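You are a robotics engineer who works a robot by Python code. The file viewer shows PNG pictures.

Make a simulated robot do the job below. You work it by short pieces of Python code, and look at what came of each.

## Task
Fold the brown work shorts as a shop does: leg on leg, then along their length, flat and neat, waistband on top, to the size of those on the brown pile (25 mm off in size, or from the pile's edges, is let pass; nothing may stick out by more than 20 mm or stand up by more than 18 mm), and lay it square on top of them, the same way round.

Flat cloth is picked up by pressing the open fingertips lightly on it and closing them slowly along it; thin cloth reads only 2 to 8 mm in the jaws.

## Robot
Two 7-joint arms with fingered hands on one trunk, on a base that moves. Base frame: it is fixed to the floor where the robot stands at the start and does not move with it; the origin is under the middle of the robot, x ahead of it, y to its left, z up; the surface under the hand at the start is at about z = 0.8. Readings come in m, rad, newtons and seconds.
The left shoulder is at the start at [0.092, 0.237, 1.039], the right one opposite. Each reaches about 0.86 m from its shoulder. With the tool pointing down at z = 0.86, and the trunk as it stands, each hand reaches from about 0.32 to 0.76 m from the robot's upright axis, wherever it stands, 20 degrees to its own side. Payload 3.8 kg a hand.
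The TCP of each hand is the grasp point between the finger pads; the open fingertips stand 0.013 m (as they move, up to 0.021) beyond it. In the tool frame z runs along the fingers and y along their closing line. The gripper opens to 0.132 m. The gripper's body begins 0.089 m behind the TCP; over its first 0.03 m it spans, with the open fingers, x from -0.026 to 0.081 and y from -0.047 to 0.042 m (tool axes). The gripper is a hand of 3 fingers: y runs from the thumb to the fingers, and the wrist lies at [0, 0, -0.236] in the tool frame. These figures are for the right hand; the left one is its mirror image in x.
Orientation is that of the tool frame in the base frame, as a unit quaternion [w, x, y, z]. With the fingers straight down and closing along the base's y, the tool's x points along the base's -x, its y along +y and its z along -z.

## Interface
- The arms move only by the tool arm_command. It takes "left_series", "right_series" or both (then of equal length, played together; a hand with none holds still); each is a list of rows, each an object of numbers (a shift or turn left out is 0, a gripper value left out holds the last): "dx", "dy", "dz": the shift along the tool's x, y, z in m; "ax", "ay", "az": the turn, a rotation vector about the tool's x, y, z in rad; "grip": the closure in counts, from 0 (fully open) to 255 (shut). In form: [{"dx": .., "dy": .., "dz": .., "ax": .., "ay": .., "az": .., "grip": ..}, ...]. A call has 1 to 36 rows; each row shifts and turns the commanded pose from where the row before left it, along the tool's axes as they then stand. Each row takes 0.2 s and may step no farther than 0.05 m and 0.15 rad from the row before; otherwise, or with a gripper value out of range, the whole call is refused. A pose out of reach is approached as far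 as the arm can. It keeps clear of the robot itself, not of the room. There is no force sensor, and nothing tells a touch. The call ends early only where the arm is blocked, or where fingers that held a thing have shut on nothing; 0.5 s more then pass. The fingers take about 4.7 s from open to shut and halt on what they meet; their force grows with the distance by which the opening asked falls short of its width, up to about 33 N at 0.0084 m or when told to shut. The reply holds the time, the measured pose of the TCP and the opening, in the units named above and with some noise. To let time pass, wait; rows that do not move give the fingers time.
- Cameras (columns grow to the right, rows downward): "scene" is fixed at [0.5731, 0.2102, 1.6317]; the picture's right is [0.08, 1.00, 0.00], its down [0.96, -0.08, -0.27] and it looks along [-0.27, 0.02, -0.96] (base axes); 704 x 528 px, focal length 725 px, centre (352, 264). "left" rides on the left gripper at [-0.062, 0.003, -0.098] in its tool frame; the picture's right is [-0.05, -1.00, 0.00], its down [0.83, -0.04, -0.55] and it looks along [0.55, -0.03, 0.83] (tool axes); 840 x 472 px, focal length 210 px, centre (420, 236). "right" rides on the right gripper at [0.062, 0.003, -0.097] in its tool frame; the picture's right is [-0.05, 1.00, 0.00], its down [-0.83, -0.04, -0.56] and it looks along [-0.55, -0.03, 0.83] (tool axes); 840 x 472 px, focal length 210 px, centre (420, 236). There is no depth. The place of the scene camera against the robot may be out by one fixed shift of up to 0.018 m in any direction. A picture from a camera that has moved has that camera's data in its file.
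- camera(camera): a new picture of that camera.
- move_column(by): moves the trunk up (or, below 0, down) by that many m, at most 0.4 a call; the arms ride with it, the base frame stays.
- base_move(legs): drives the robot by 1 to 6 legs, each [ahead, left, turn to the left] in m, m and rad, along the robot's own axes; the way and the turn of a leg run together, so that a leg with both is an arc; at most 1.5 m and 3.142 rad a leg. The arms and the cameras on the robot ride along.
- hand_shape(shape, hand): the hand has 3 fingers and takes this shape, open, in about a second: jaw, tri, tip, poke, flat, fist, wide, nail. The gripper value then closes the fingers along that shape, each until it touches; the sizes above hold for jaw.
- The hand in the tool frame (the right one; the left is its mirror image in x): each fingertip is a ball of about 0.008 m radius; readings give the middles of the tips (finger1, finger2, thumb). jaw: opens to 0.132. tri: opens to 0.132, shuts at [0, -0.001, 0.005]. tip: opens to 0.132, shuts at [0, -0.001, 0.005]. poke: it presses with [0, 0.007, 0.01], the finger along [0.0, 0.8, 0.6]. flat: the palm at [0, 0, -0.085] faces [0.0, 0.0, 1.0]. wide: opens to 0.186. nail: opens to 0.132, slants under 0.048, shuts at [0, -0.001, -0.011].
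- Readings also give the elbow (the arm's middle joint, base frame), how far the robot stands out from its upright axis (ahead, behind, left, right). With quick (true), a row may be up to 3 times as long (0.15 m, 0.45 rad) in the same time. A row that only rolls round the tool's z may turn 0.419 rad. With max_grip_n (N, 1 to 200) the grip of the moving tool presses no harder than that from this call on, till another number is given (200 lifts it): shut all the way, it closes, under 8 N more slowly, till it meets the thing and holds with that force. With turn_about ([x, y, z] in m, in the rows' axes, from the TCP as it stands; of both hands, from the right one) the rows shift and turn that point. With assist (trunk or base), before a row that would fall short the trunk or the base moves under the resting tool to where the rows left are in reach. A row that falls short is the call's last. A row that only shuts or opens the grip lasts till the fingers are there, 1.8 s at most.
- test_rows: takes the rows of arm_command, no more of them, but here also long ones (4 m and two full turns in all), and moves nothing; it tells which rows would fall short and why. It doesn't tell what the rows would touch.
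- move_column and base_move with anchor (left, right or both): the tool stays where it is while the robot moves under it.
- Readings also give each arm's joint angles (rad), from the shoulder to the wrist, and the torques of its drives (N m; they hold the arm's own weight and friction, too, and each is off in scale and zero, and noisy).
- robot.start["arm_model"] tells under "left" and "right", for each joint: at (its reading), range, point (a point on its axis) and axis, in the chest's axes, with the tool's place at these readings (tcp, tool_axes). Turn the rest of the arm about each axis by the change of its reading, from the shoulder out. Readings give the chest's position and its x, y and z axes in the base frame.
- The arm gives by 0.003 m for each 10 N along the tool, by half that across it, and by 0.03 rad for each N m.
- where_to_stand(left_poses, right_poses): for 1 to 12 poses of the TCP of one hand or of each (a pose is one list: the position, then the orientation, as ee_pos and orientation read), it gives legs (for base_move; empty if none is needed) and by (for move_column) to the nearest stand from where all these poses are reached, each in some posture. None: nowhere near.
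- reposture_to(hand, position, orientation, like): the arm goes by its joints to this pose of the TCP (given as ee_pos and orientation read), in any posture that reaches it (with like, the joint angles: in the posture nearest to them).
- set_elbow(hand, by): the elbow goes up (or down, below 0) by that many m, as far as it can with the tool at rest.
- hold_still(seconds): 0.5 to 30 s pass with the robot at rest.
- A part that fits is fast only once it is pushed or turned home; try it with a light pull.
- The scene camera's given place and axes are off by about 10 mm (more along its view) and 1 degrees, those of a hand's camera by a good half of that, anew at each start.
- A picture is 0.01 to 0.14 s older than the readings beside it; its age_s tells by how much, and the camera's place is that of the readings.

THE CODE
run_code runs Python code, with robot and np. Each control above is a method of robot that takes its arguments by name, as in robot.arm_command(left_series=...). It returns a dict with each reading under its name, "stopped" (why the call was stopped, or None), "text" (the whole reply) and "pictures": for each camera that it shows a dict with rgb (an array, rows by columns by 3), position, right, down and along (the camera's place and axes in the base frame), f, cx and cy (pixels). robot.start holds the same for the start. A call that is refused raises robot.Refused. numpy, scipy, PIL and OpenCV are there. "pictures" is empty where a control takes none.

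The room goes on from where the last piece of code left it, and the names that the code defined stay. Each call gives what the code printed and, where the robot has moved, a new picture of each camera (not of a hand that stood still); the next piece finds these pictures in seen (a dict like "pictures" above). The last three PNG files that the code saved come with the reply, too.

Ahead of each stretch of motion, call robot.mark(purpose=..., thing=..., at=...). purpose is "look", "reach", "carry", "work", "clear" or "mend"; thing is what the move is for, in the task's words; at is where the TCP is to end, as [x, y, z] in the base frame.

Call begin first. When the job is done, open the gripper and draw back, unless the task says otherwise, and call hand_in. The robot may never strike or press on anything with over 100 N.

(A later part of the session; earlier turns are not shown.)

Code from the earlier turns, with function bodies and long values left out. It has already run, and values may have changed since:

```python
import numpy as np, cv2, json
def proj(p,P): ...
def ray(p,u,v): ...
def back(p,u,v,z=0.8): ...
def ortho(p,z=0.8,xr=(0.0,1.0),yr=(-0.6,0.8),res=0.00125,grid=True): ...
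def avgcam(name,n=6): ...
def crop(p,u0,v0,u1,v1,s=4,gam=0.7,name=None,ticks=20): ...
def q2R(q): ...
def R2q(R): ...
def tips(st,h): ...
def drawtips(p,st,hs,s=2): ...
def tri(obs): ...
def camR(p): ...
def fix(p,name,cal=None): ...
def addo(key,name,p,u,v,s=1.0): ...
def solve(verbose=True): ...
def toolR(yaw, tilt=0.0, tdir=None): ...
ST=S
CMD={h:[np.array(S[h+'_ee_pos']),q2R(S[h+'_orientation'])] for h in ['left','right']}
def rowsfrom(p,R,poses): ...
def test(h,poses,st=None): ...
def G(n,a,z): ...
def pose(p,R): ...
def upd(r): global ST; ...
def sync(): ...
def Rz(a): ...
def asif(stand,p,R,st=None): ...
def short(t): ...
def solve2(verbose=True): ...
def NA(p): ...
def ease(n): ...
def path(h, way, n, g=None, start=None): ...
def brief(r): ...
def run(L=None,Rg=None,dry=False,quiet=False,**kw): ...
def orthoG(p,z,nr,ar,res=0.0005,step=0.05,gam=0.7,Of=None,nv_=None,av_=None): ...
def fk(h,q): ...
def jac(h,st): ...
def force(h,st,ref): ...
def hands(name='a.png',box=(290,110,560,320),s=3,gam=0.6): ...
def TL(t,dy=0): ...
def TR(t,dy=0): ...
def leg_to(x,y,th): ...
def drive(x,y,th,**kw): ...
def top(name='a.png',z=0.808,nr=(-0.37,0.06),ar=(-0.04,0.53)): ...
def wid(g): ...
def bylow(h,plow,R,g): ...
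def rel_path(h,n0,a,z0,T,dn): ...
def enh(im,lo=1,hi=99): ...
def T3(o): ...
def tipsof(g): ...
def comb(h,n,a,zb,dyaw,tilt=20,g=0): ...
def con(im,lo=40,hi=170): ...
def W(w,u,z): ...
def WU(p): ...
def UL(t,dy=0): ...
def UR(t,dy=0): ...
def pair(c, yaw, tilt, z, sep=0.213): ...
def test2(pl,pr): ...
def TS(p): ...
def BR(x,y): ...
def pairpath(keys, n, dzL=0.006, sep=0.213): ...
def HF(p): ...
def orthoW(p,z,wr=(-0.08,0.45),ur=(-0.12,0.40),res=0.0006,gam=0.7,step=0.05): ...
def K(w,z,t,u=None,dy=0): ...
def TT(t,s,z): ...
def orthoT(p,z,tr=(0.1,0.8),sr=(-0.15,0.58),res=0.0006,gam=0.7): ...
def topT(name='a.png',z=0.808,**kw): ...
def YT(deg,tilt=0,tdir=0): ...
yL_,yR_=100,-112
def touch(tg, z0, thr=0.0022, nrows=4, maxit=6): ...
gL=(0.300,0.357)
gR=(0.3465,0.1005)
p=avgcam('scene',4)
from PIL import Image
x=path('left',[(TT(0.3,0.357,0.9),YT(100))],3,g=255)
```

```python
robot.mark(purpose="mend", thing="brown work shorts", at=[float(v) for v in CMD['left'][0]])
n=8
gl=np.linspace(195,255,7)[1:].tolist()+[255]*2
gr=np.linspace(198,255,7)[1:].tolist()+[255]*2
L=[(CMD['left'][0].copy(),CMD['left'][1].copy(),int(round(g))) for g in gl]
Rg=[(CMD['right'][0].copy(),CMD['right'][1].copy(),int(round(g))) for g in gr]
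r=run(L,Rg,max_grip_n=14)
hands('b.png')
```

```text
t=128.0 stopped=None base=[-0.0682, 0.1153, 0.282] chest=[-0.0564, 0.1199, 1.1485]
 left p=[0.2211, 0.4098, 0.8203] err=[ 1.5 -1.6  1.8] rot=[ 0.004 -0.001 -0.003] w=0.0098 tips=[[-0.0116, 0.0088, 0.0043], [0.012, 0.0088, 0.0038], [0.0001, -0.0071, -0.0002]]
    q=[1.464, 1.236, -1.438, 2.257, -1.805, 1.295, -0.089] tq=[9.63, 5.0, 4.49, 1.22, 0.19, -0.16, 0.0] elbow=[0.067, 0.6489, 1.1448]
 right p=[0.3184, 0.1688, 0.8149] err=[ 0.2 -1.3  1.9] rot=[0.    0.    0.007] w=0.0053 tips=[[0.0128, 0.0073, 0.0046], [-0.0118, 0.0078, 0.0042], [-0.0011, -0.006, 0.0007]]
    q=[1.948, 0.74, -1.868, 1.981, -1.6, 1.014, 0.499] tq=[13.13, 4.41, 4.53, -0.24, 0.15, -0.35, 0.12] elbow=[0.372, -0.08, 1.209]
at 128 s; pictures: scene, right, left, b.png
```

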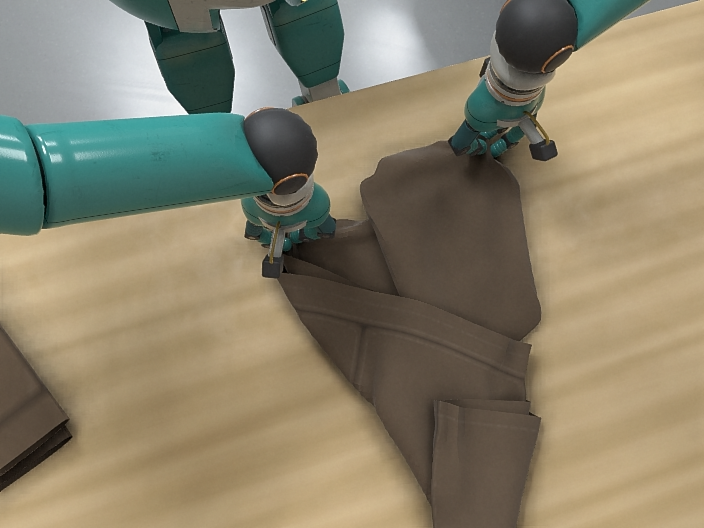

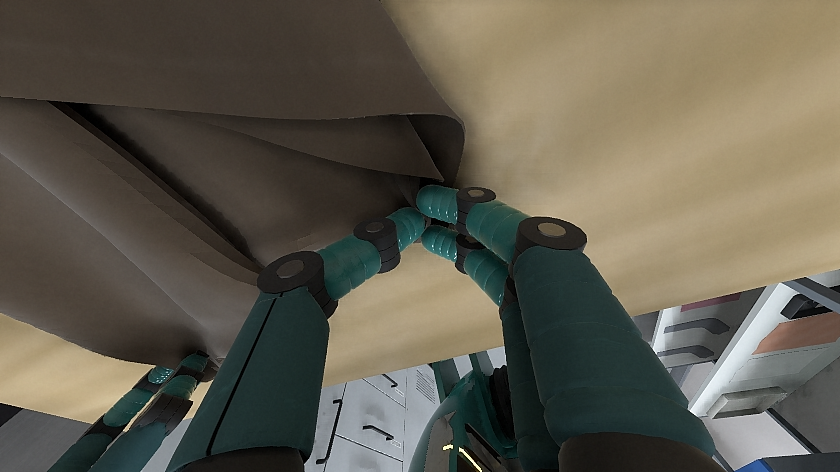

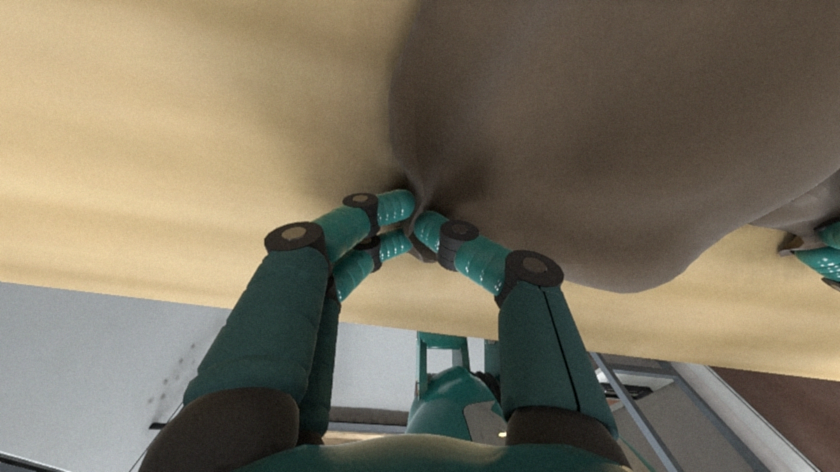

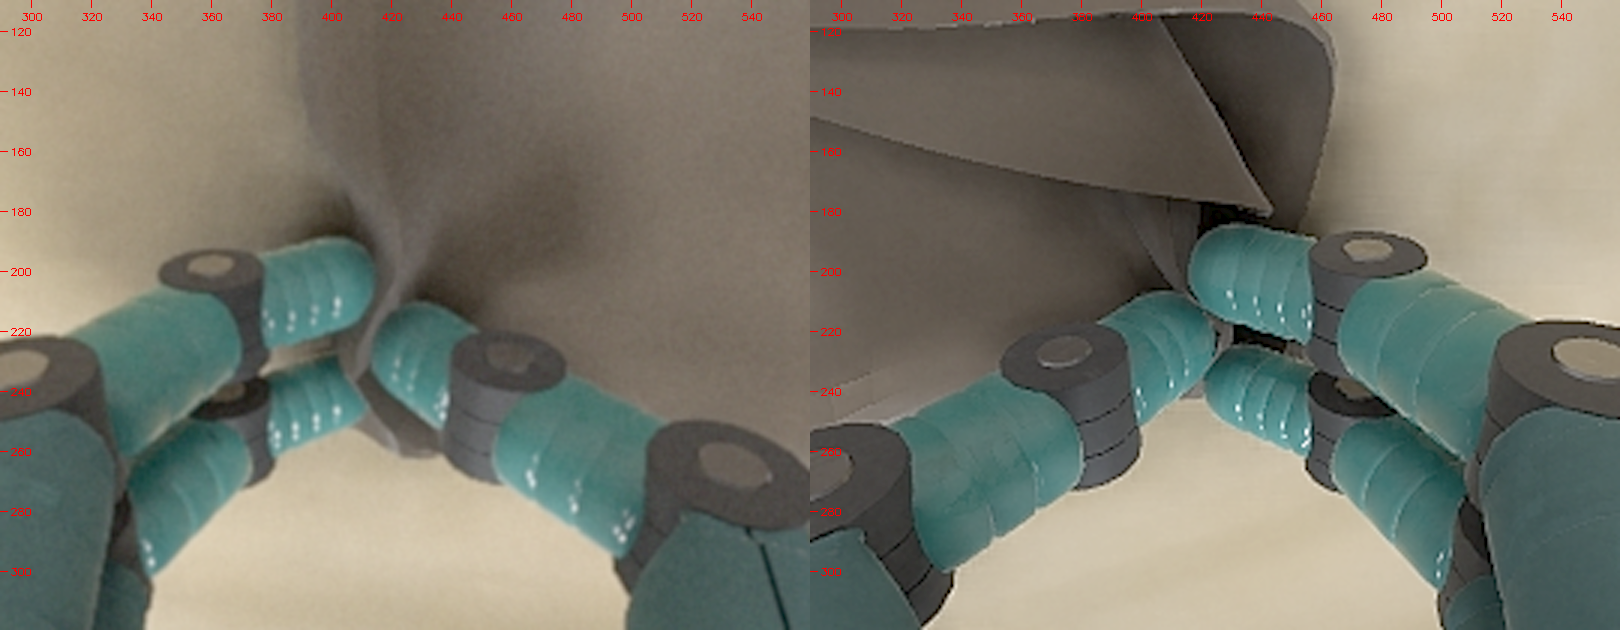

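```python
robot.mark(purpose="mend", thing="brown work shorts", at=[float(v) for v in TT(0.315,0.362,0.875)])
L=path('left',[(TT(0.302,0.358,0.845),YT(100)),(TT(0.315,0.362,0.875),YT(100))],5,g=255)
Rg=path('right',[(TT(0.348,0.098,0.838),YT(-112)),(TT(0.36,0.078,0.865),YT(-110))],5,g=255)
r=run(L,Rg)
hands('b.png')
```

```text
t=129.9 stopped=None base=[-0.0682, 0.1153, 0.282] chest=[-0.0557, 0.1204, 1.1485]
 left p=[0.2344, 0.4183, 0.8754] err=[ 1.2 -1.1  0.4] rot=[ 0.004  0.001 -0.003] w=0.008 tips=[[-0.0119, 0.0082, 0.0034], [0.012, 0.0067, 0.0031], [0.0006, -0.0069, 0.0003]]
    q=[1.557, 1.295, -1.356, 2.25, -1.639, 1.368, -0.157] tq=[11.0, 5.24, 6.21, 0.33, -0.04, 0.0, 0.02] elbow=[0.06, 0.652, 1.1739]
 right p=[0.3369, 0.1499, 0.8646] err=[ 0.9 -1.  -0.4] rot=[ 0.004 -0.002 -0.002] w=0.0042 tips=[[0.0128, 0.0073, 0.0046], [-0.0118, 0.0078, 0.0042], [-0.0004, -0.0066, 0.003]]
    q=[2.014, 0.867, -1.819, 2.028, -1.499, 1.079, 0.368] tq=[13.66, 4.42, 5.34, -0.32, 0.31, 0.01, 0.16] elbow=[0.3659, -0.1149, 1.2391]
at 130 s; pictures: scene, right, left, b.png
```

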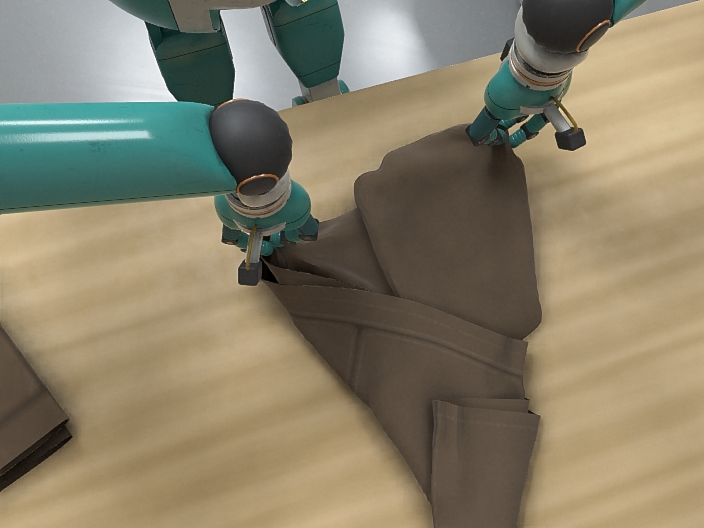

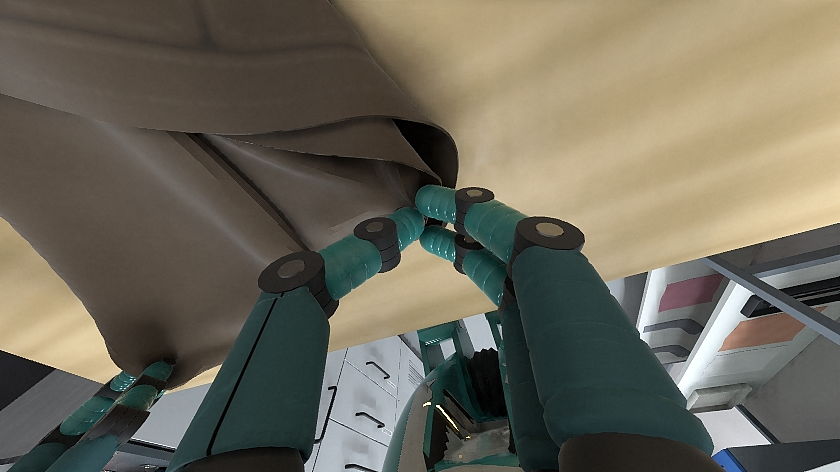

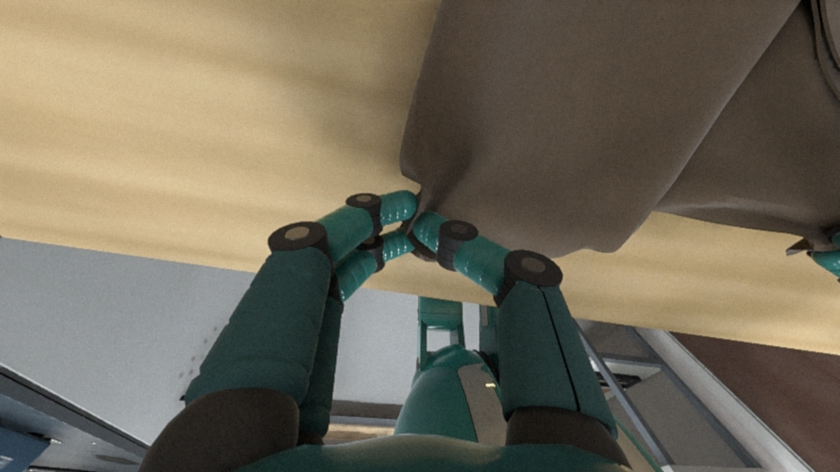

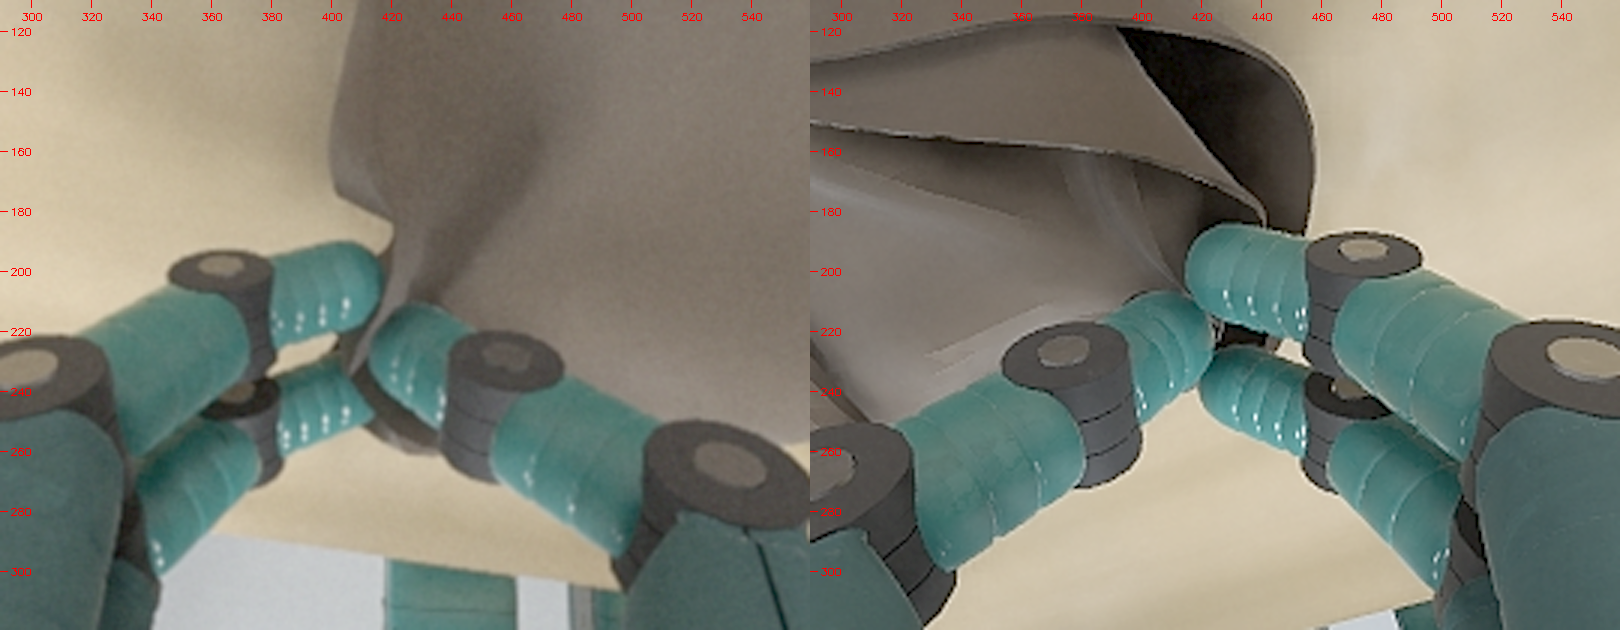

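```python
L=path('left',[(TT(0.37,0.37,0.96),YT(97)),(TT(0.45,0.375,1.03),YT(95))],10,g=255)
Rg=path('right',[(TT(0.41,0.02,0.915),YT(-100)),(TT(0.47,-0.03,0.95),YT(-90))],10,g=255)
print(short(test2(L,Rg)))
print([round(float(np.linalg.norm(a[0]-b_[0])),3) for a,b_ in zip(L,Rg)])
robot.mark(purpose="mend", thing="brown work shorts", at=[float(v) for v in L[-1][0]])
r=run(L,Rg)
topT('a.png')
```

```text
every row is in reach
[0.296, 0.308, 0.322, 0.338, 0.354, 0.369, 0.383, 0.396, 0.406, 0.413]
t=132.4 stopped=None base=[-0.0682, 0.1153, 0.282] chest=[-0.0552, 0.1202, 1.1478]
 left p=[0.364, 0.4586, 1.0298] err=[ 1.4 -1.5 -0.2] rot=[ 0.001 -0.004  0.001] w=0.0049 tips=[[-0.0111, 0.0069, 0.0035], [0.0112, 0.0075, 0.0033], [-0.0005, -0.0071, 0.001]]
    q=[1.847, 1.154, -1.23, 1.655, -1.365, 1.677, -0.623] tq=[14.96, 5.62, 6.97, -0.91, -0.3, 0.11, 0.04] elbow=[0.111, 0.614, 1.2267]
 right p=[0.4658, 0.0672, 0.9488] err=[-0.2 -0.8 -1.2] rot=[0.002 0.002 0.004] w=0.0024 tips=[[0.0128, 0.0073, 0.0046], [-0.0115, 0.0073, 0.0048], [-0.0004, -0.0066, 0.003]]
    q=[2.047, 1.138, -1.745, 1.745, -1.276, 1.285, -0.553] tq=[13.91, 4.57, 5.4, -2.44, 0.17, 0.27, 0.14] elbow=[0.3439, -0.195, 1.2611]
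at 133 s; pictures: scene, right, left, a.png
```

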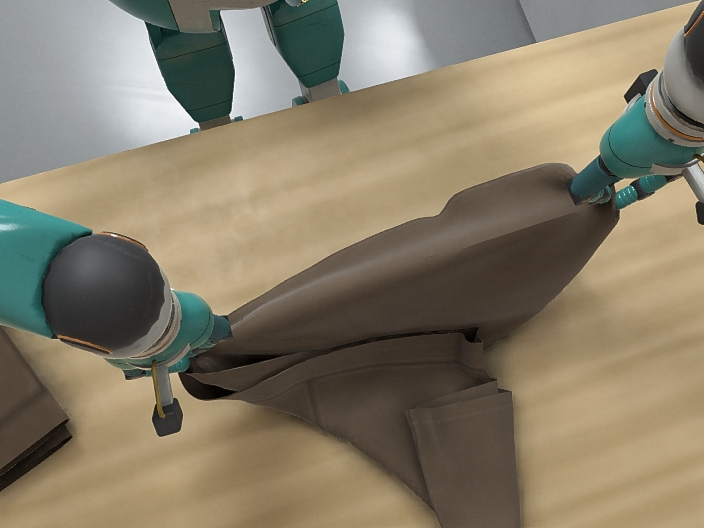

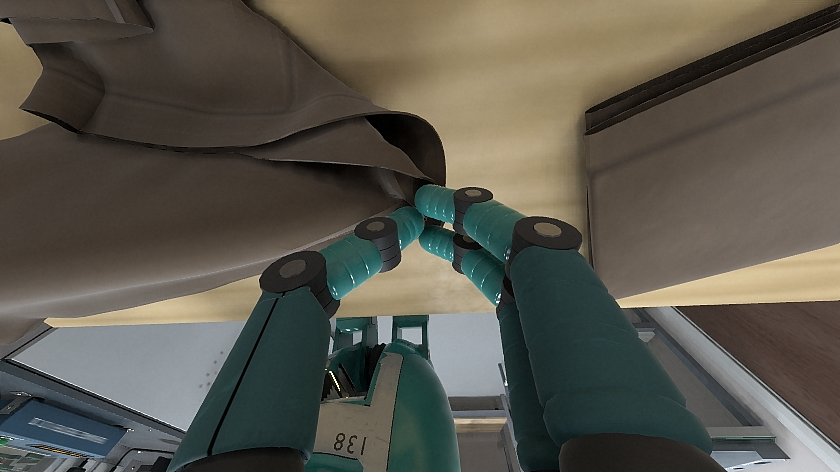

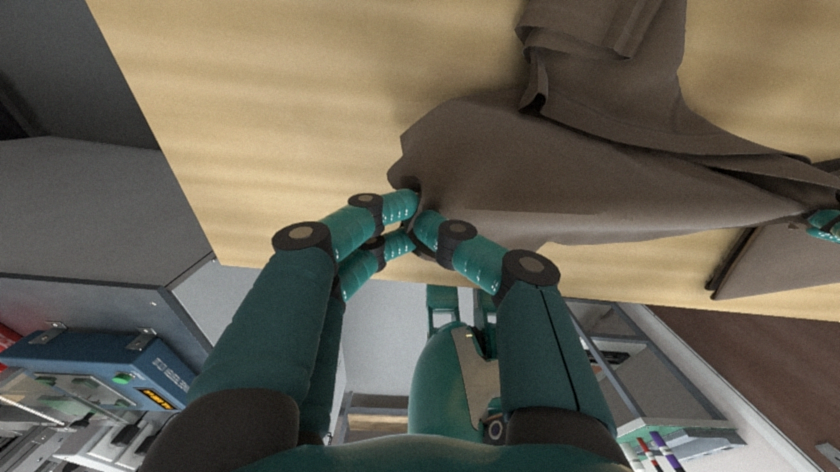

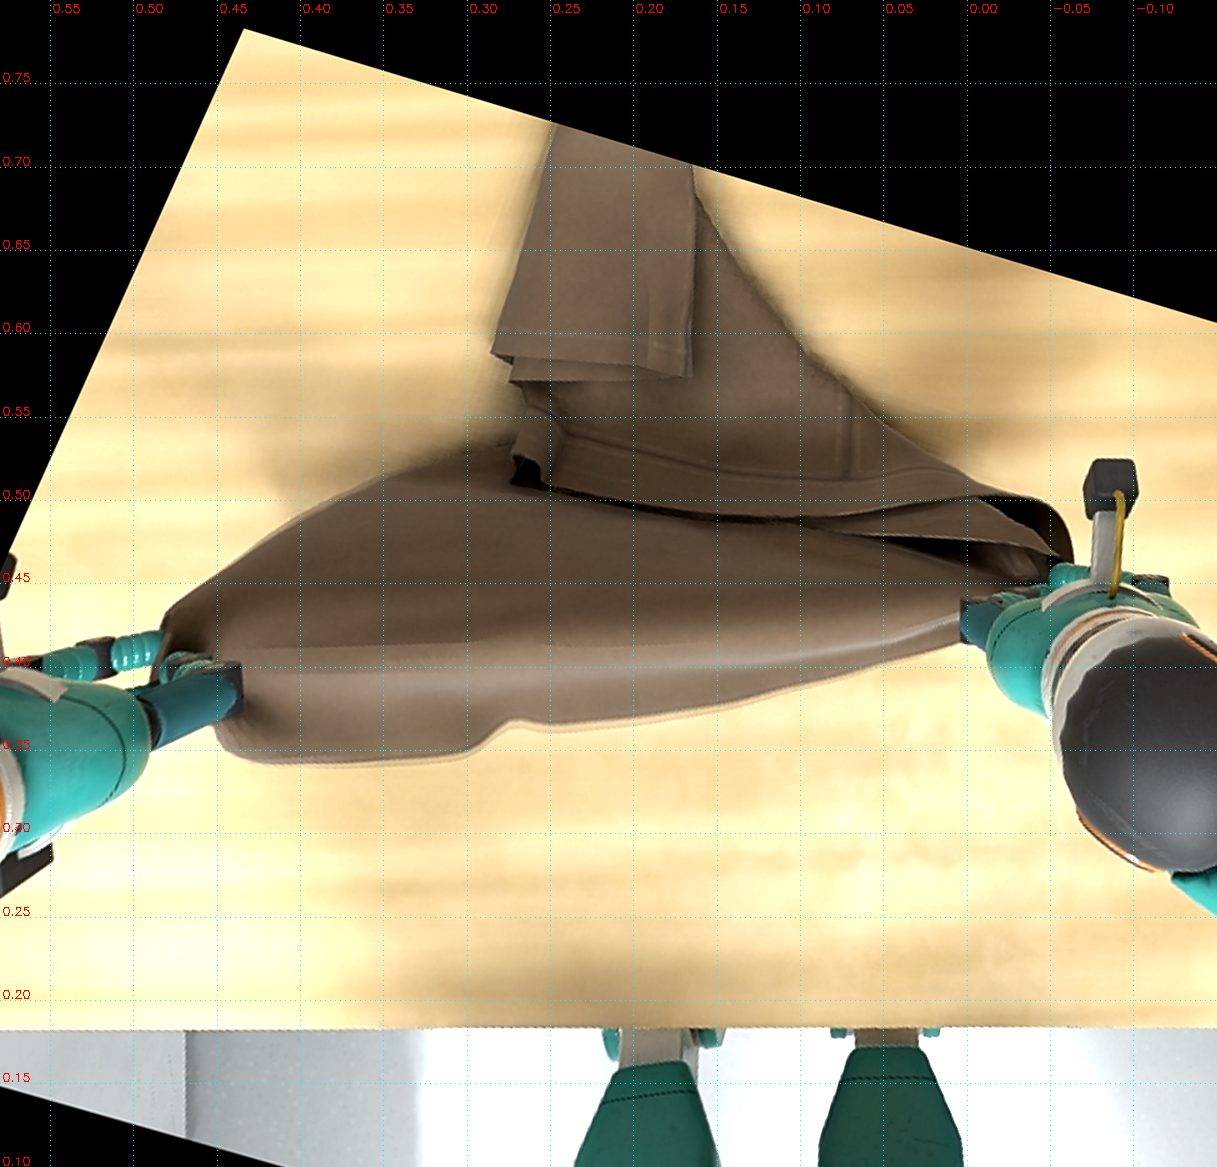

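```python
hands('b.png')
pl=avgcam('left',6); pr=avgcam('right',6)
crop(pl,300,0,840,320,s=3,gam=0.6,name='a.png')
crop(pr,0,0,540,340,s=3,gam=0.6,name='c.png')
```

```text
at 134 s; pictures: b.png, a.png, c.png
```

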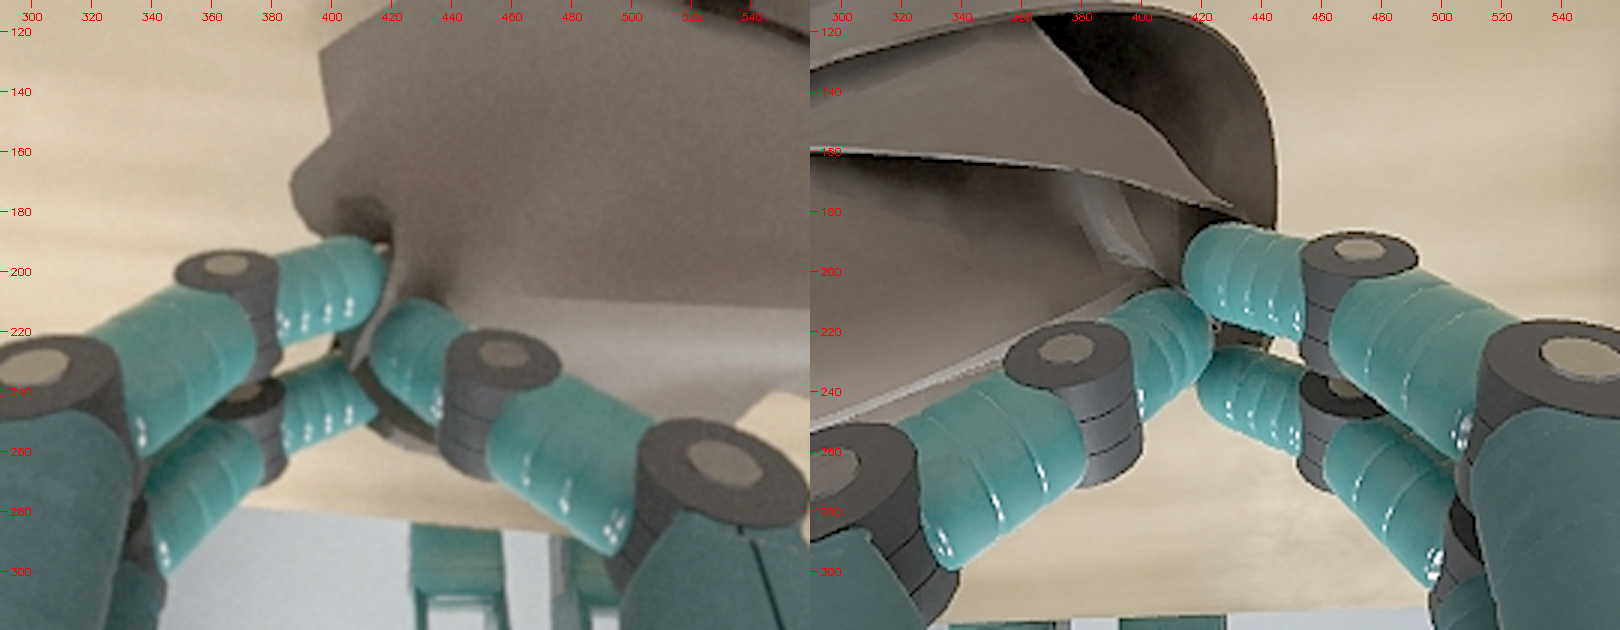

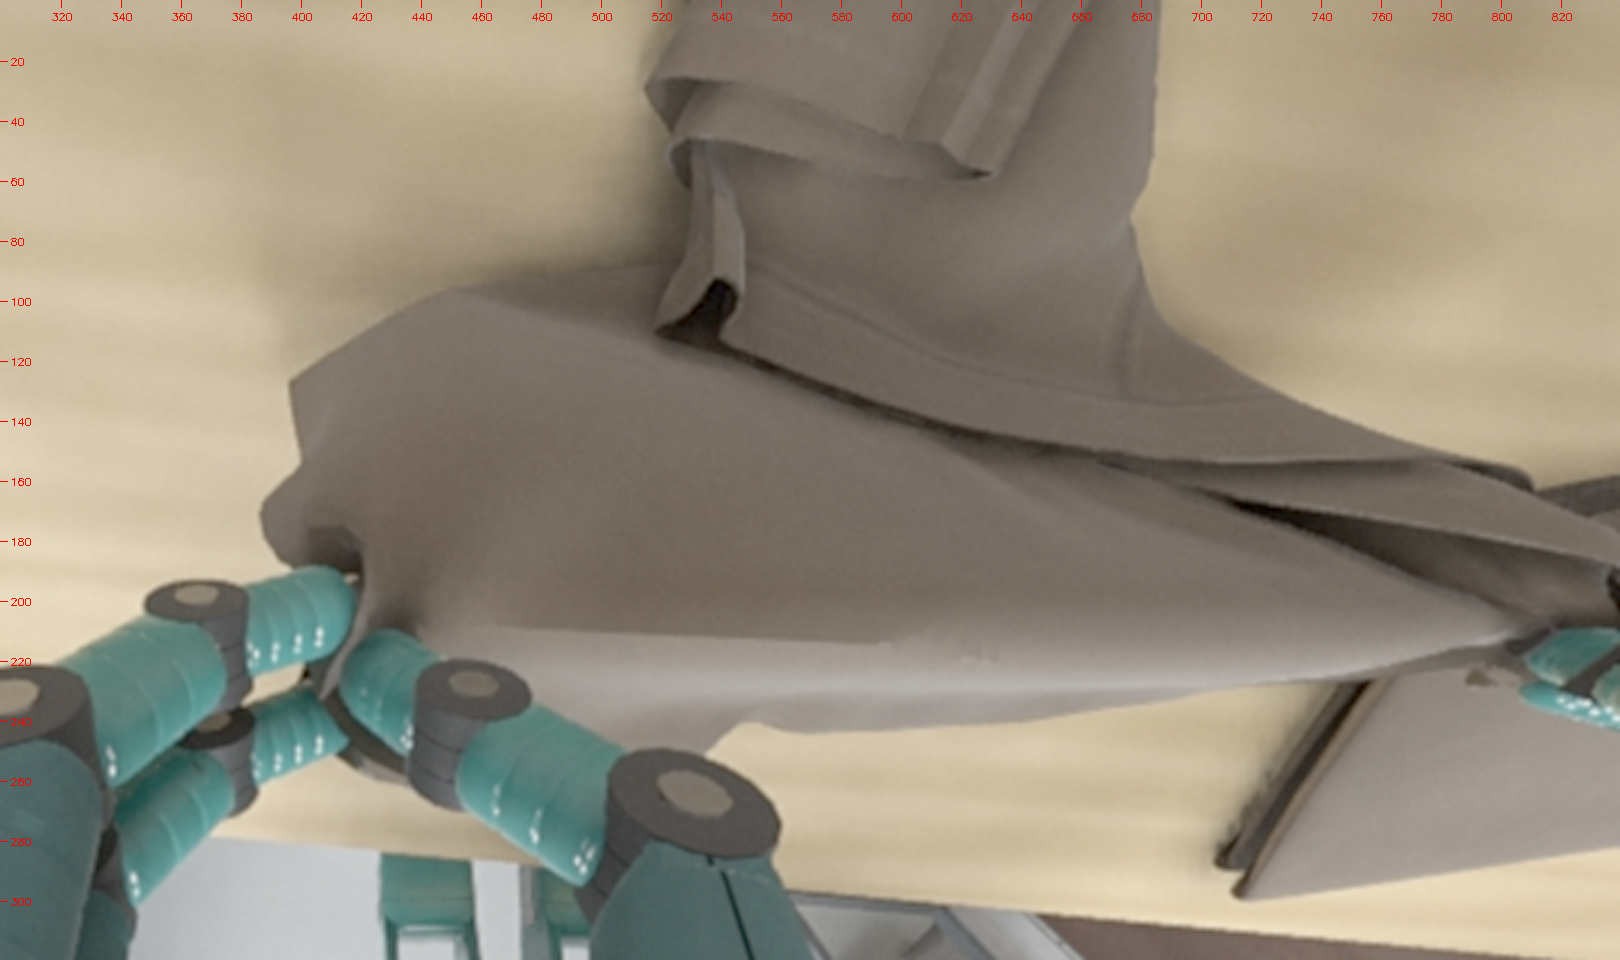

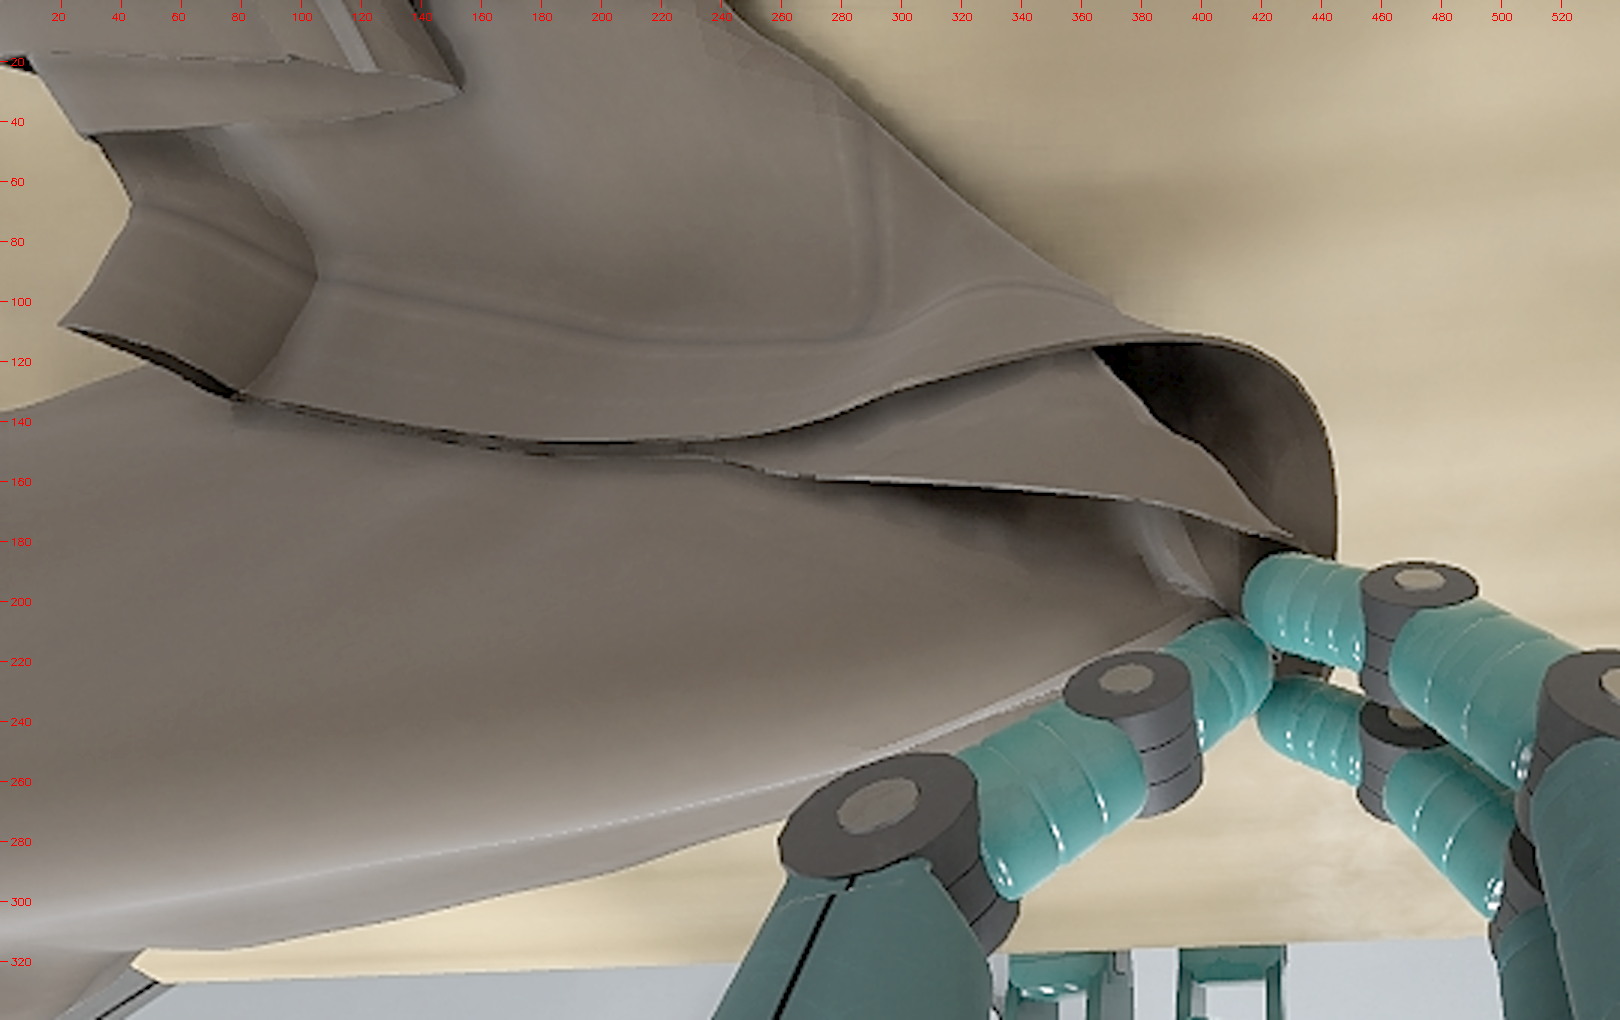

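```python
p0=robot.start['pictures']['scene']
im=con(p0['rgb'].astype(float),30,160)
im=np.array(im)
Image.fromarray(im.astype(np.uint8)).resize((1408,1056),Image.LANCZOS).save('a.png')
p=avgcam('scene',8)
im=np.array(con(p['rgb'].astype(float),30,160))
Image.fromarray(im.astype(np.uint8)[120:528,160:704]).resize((544*3,408*3),Image.LANCZOS).save('b.png')
```

```text
at 134 s; pictures: a.png, b.png
```

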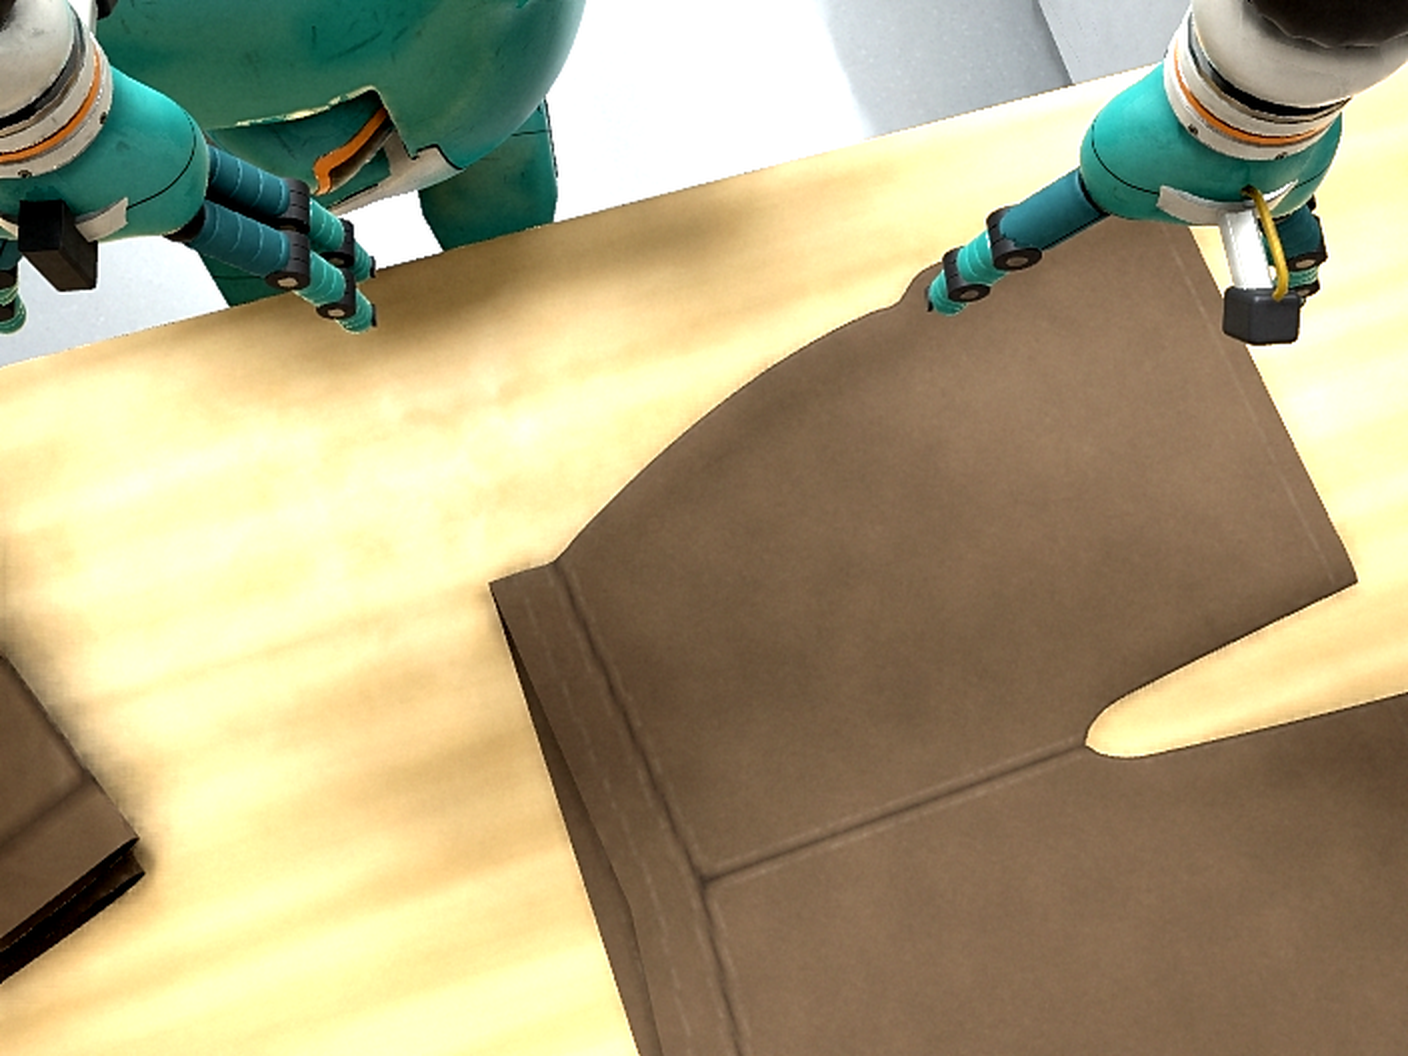

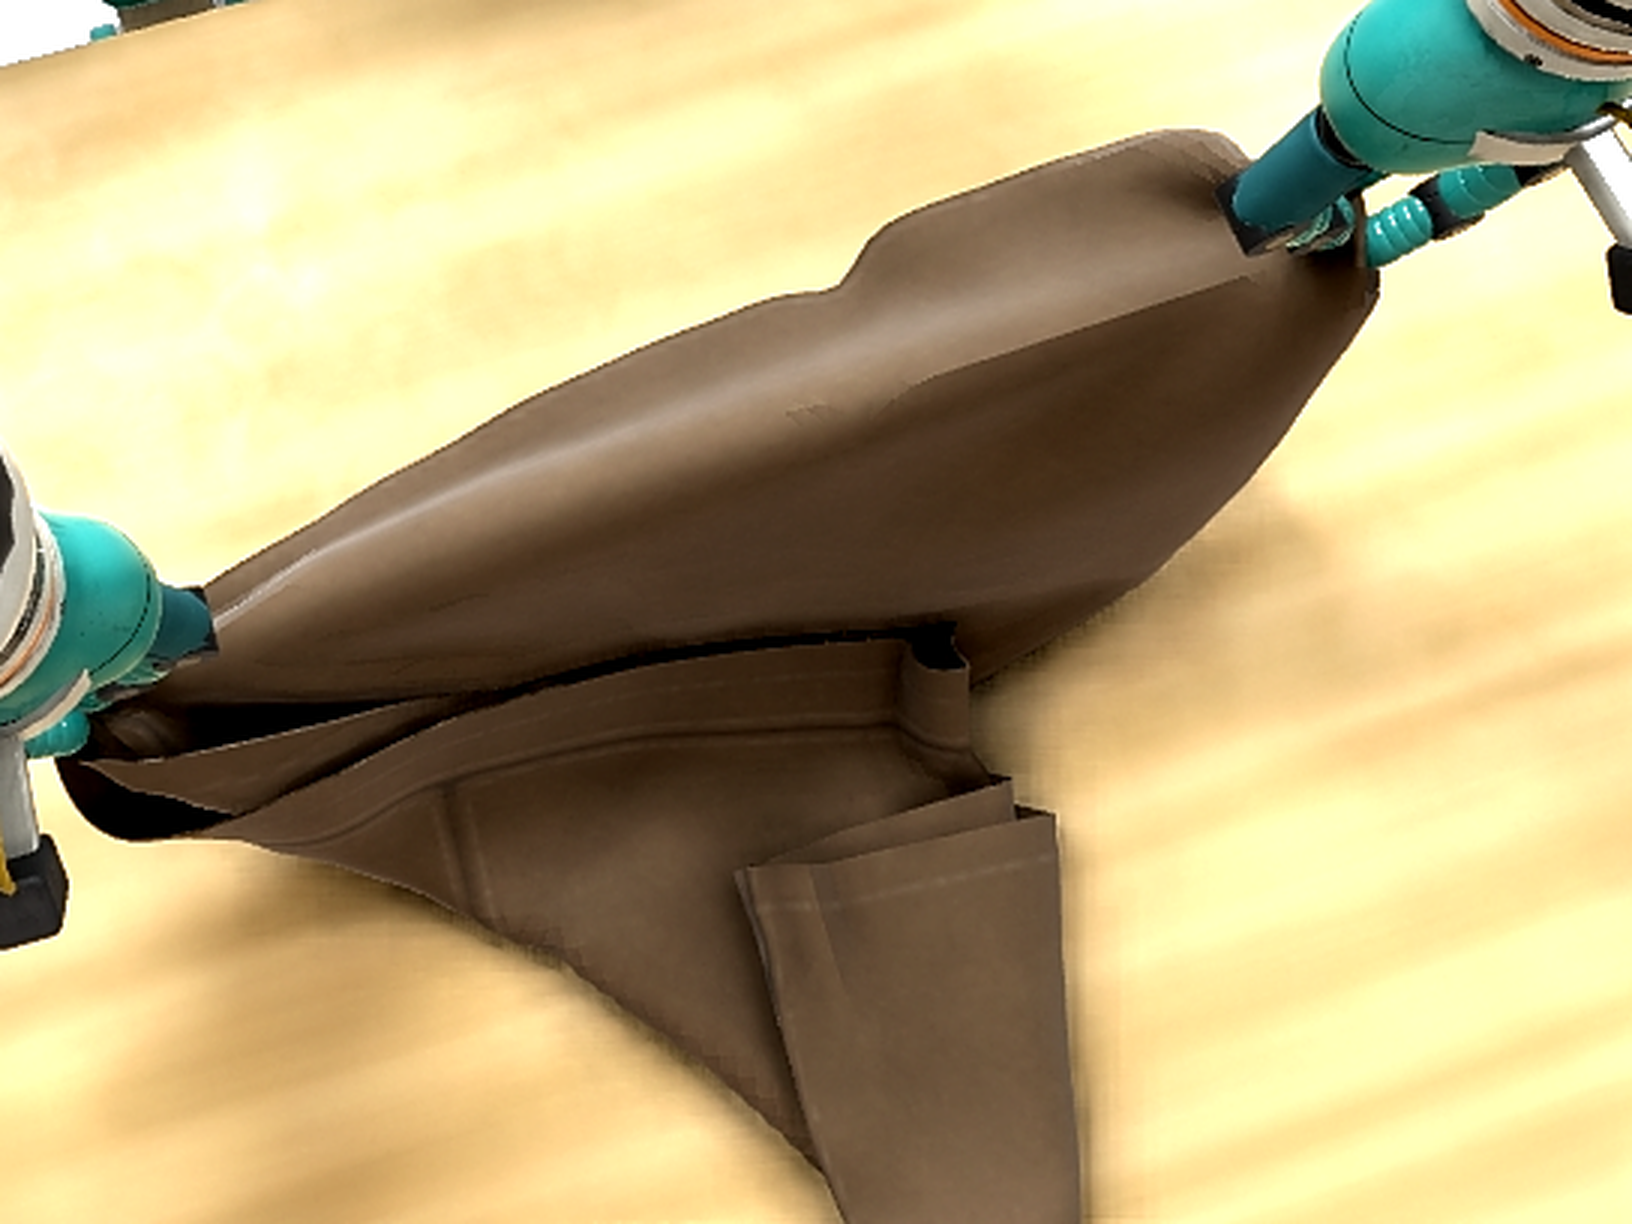

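```python
ps=avgcam('scene',4)
print(ps.keys())
import itertools
try:
    X=tri([(ps,440,216),(pl,548.3,240.7),(pr,44,320)])
    print(X)
except Exception as e:
    print('ERR',e)
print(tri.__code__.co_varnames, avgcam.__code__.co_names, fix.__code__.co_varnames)
print(TS(ST['left_ee_pos']),TS(ST['right_ee_pos']))
```

```text
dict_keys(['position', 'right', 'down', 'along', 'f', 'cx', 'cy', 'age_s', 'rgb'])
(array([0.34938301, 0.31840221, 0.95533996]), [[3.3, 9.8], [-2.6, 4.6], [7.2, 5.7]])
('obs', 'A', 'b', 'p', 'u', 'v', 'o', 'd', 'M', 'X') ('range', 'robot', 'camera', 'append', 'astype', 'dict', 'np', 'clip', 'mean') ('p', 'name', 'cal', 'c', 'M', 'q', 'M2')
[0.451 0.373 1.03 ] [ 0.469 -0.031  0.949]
at 134 s; pictures: none, as the robot has not moved
```

```python
fs,fl,fr=fix(ps,'scene'),fix(pl,'left'),fix(pr,'right')
X,e=tri([(fs,440,216),(fl,548.3,240.7),(fr,44,320)])
print(TS(X),e)
tl=ST['left_ee_pos']+q2R(ST['left_orientation'])@np.array([0,-0.007,0.008])
tr_=ST['right_ee_pos']+q2R(ST['right_orientation'])@np.array([0,-0.007,0.01])
print(TS(tl),TS(tr_),np.linalg.norm(X-tl),np.linalg.norm(X-tr_),np.linalg.norm(tl-tr_))
d=(tl-tr_)/np.linalg.norm(tl-tr_)
print('along from right',(X-tr_)@d,'to left',(tl-X)@d,'perp',np.linalg.norm((X-tr_)-((X-tr_)@d)*d))
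```

```text
[0.411 0.238 0.956] [[-1.5, -2.0], [-0.2, -1.8], [-3.4, 0.2]]
[0.452 0.366 1.022] [ 0.469 -0.024  0.939] 0.1493563131658828 0.2690568620659668 0.3991314515276482
along from right 0.2623073194801114 to left 0.13682413204753677 perp 0.05988710355279735
at 134 s; pictures: none, as the robot has not moved
```

```python
pl=avgcam('left',12)
crop(pl,370,110,570,310,s=6,gam=0.5,name='a.png')
ps=avgcam('scene',10)
crop(ps,500,140,660,280,s=8,gam=0.6,name='b.png')
crop(pr,0,230,200,400,s=6,gam=0.6,name='c.png')
```

```text
at 134 s; pictures: a.png, b.png, c.png
```

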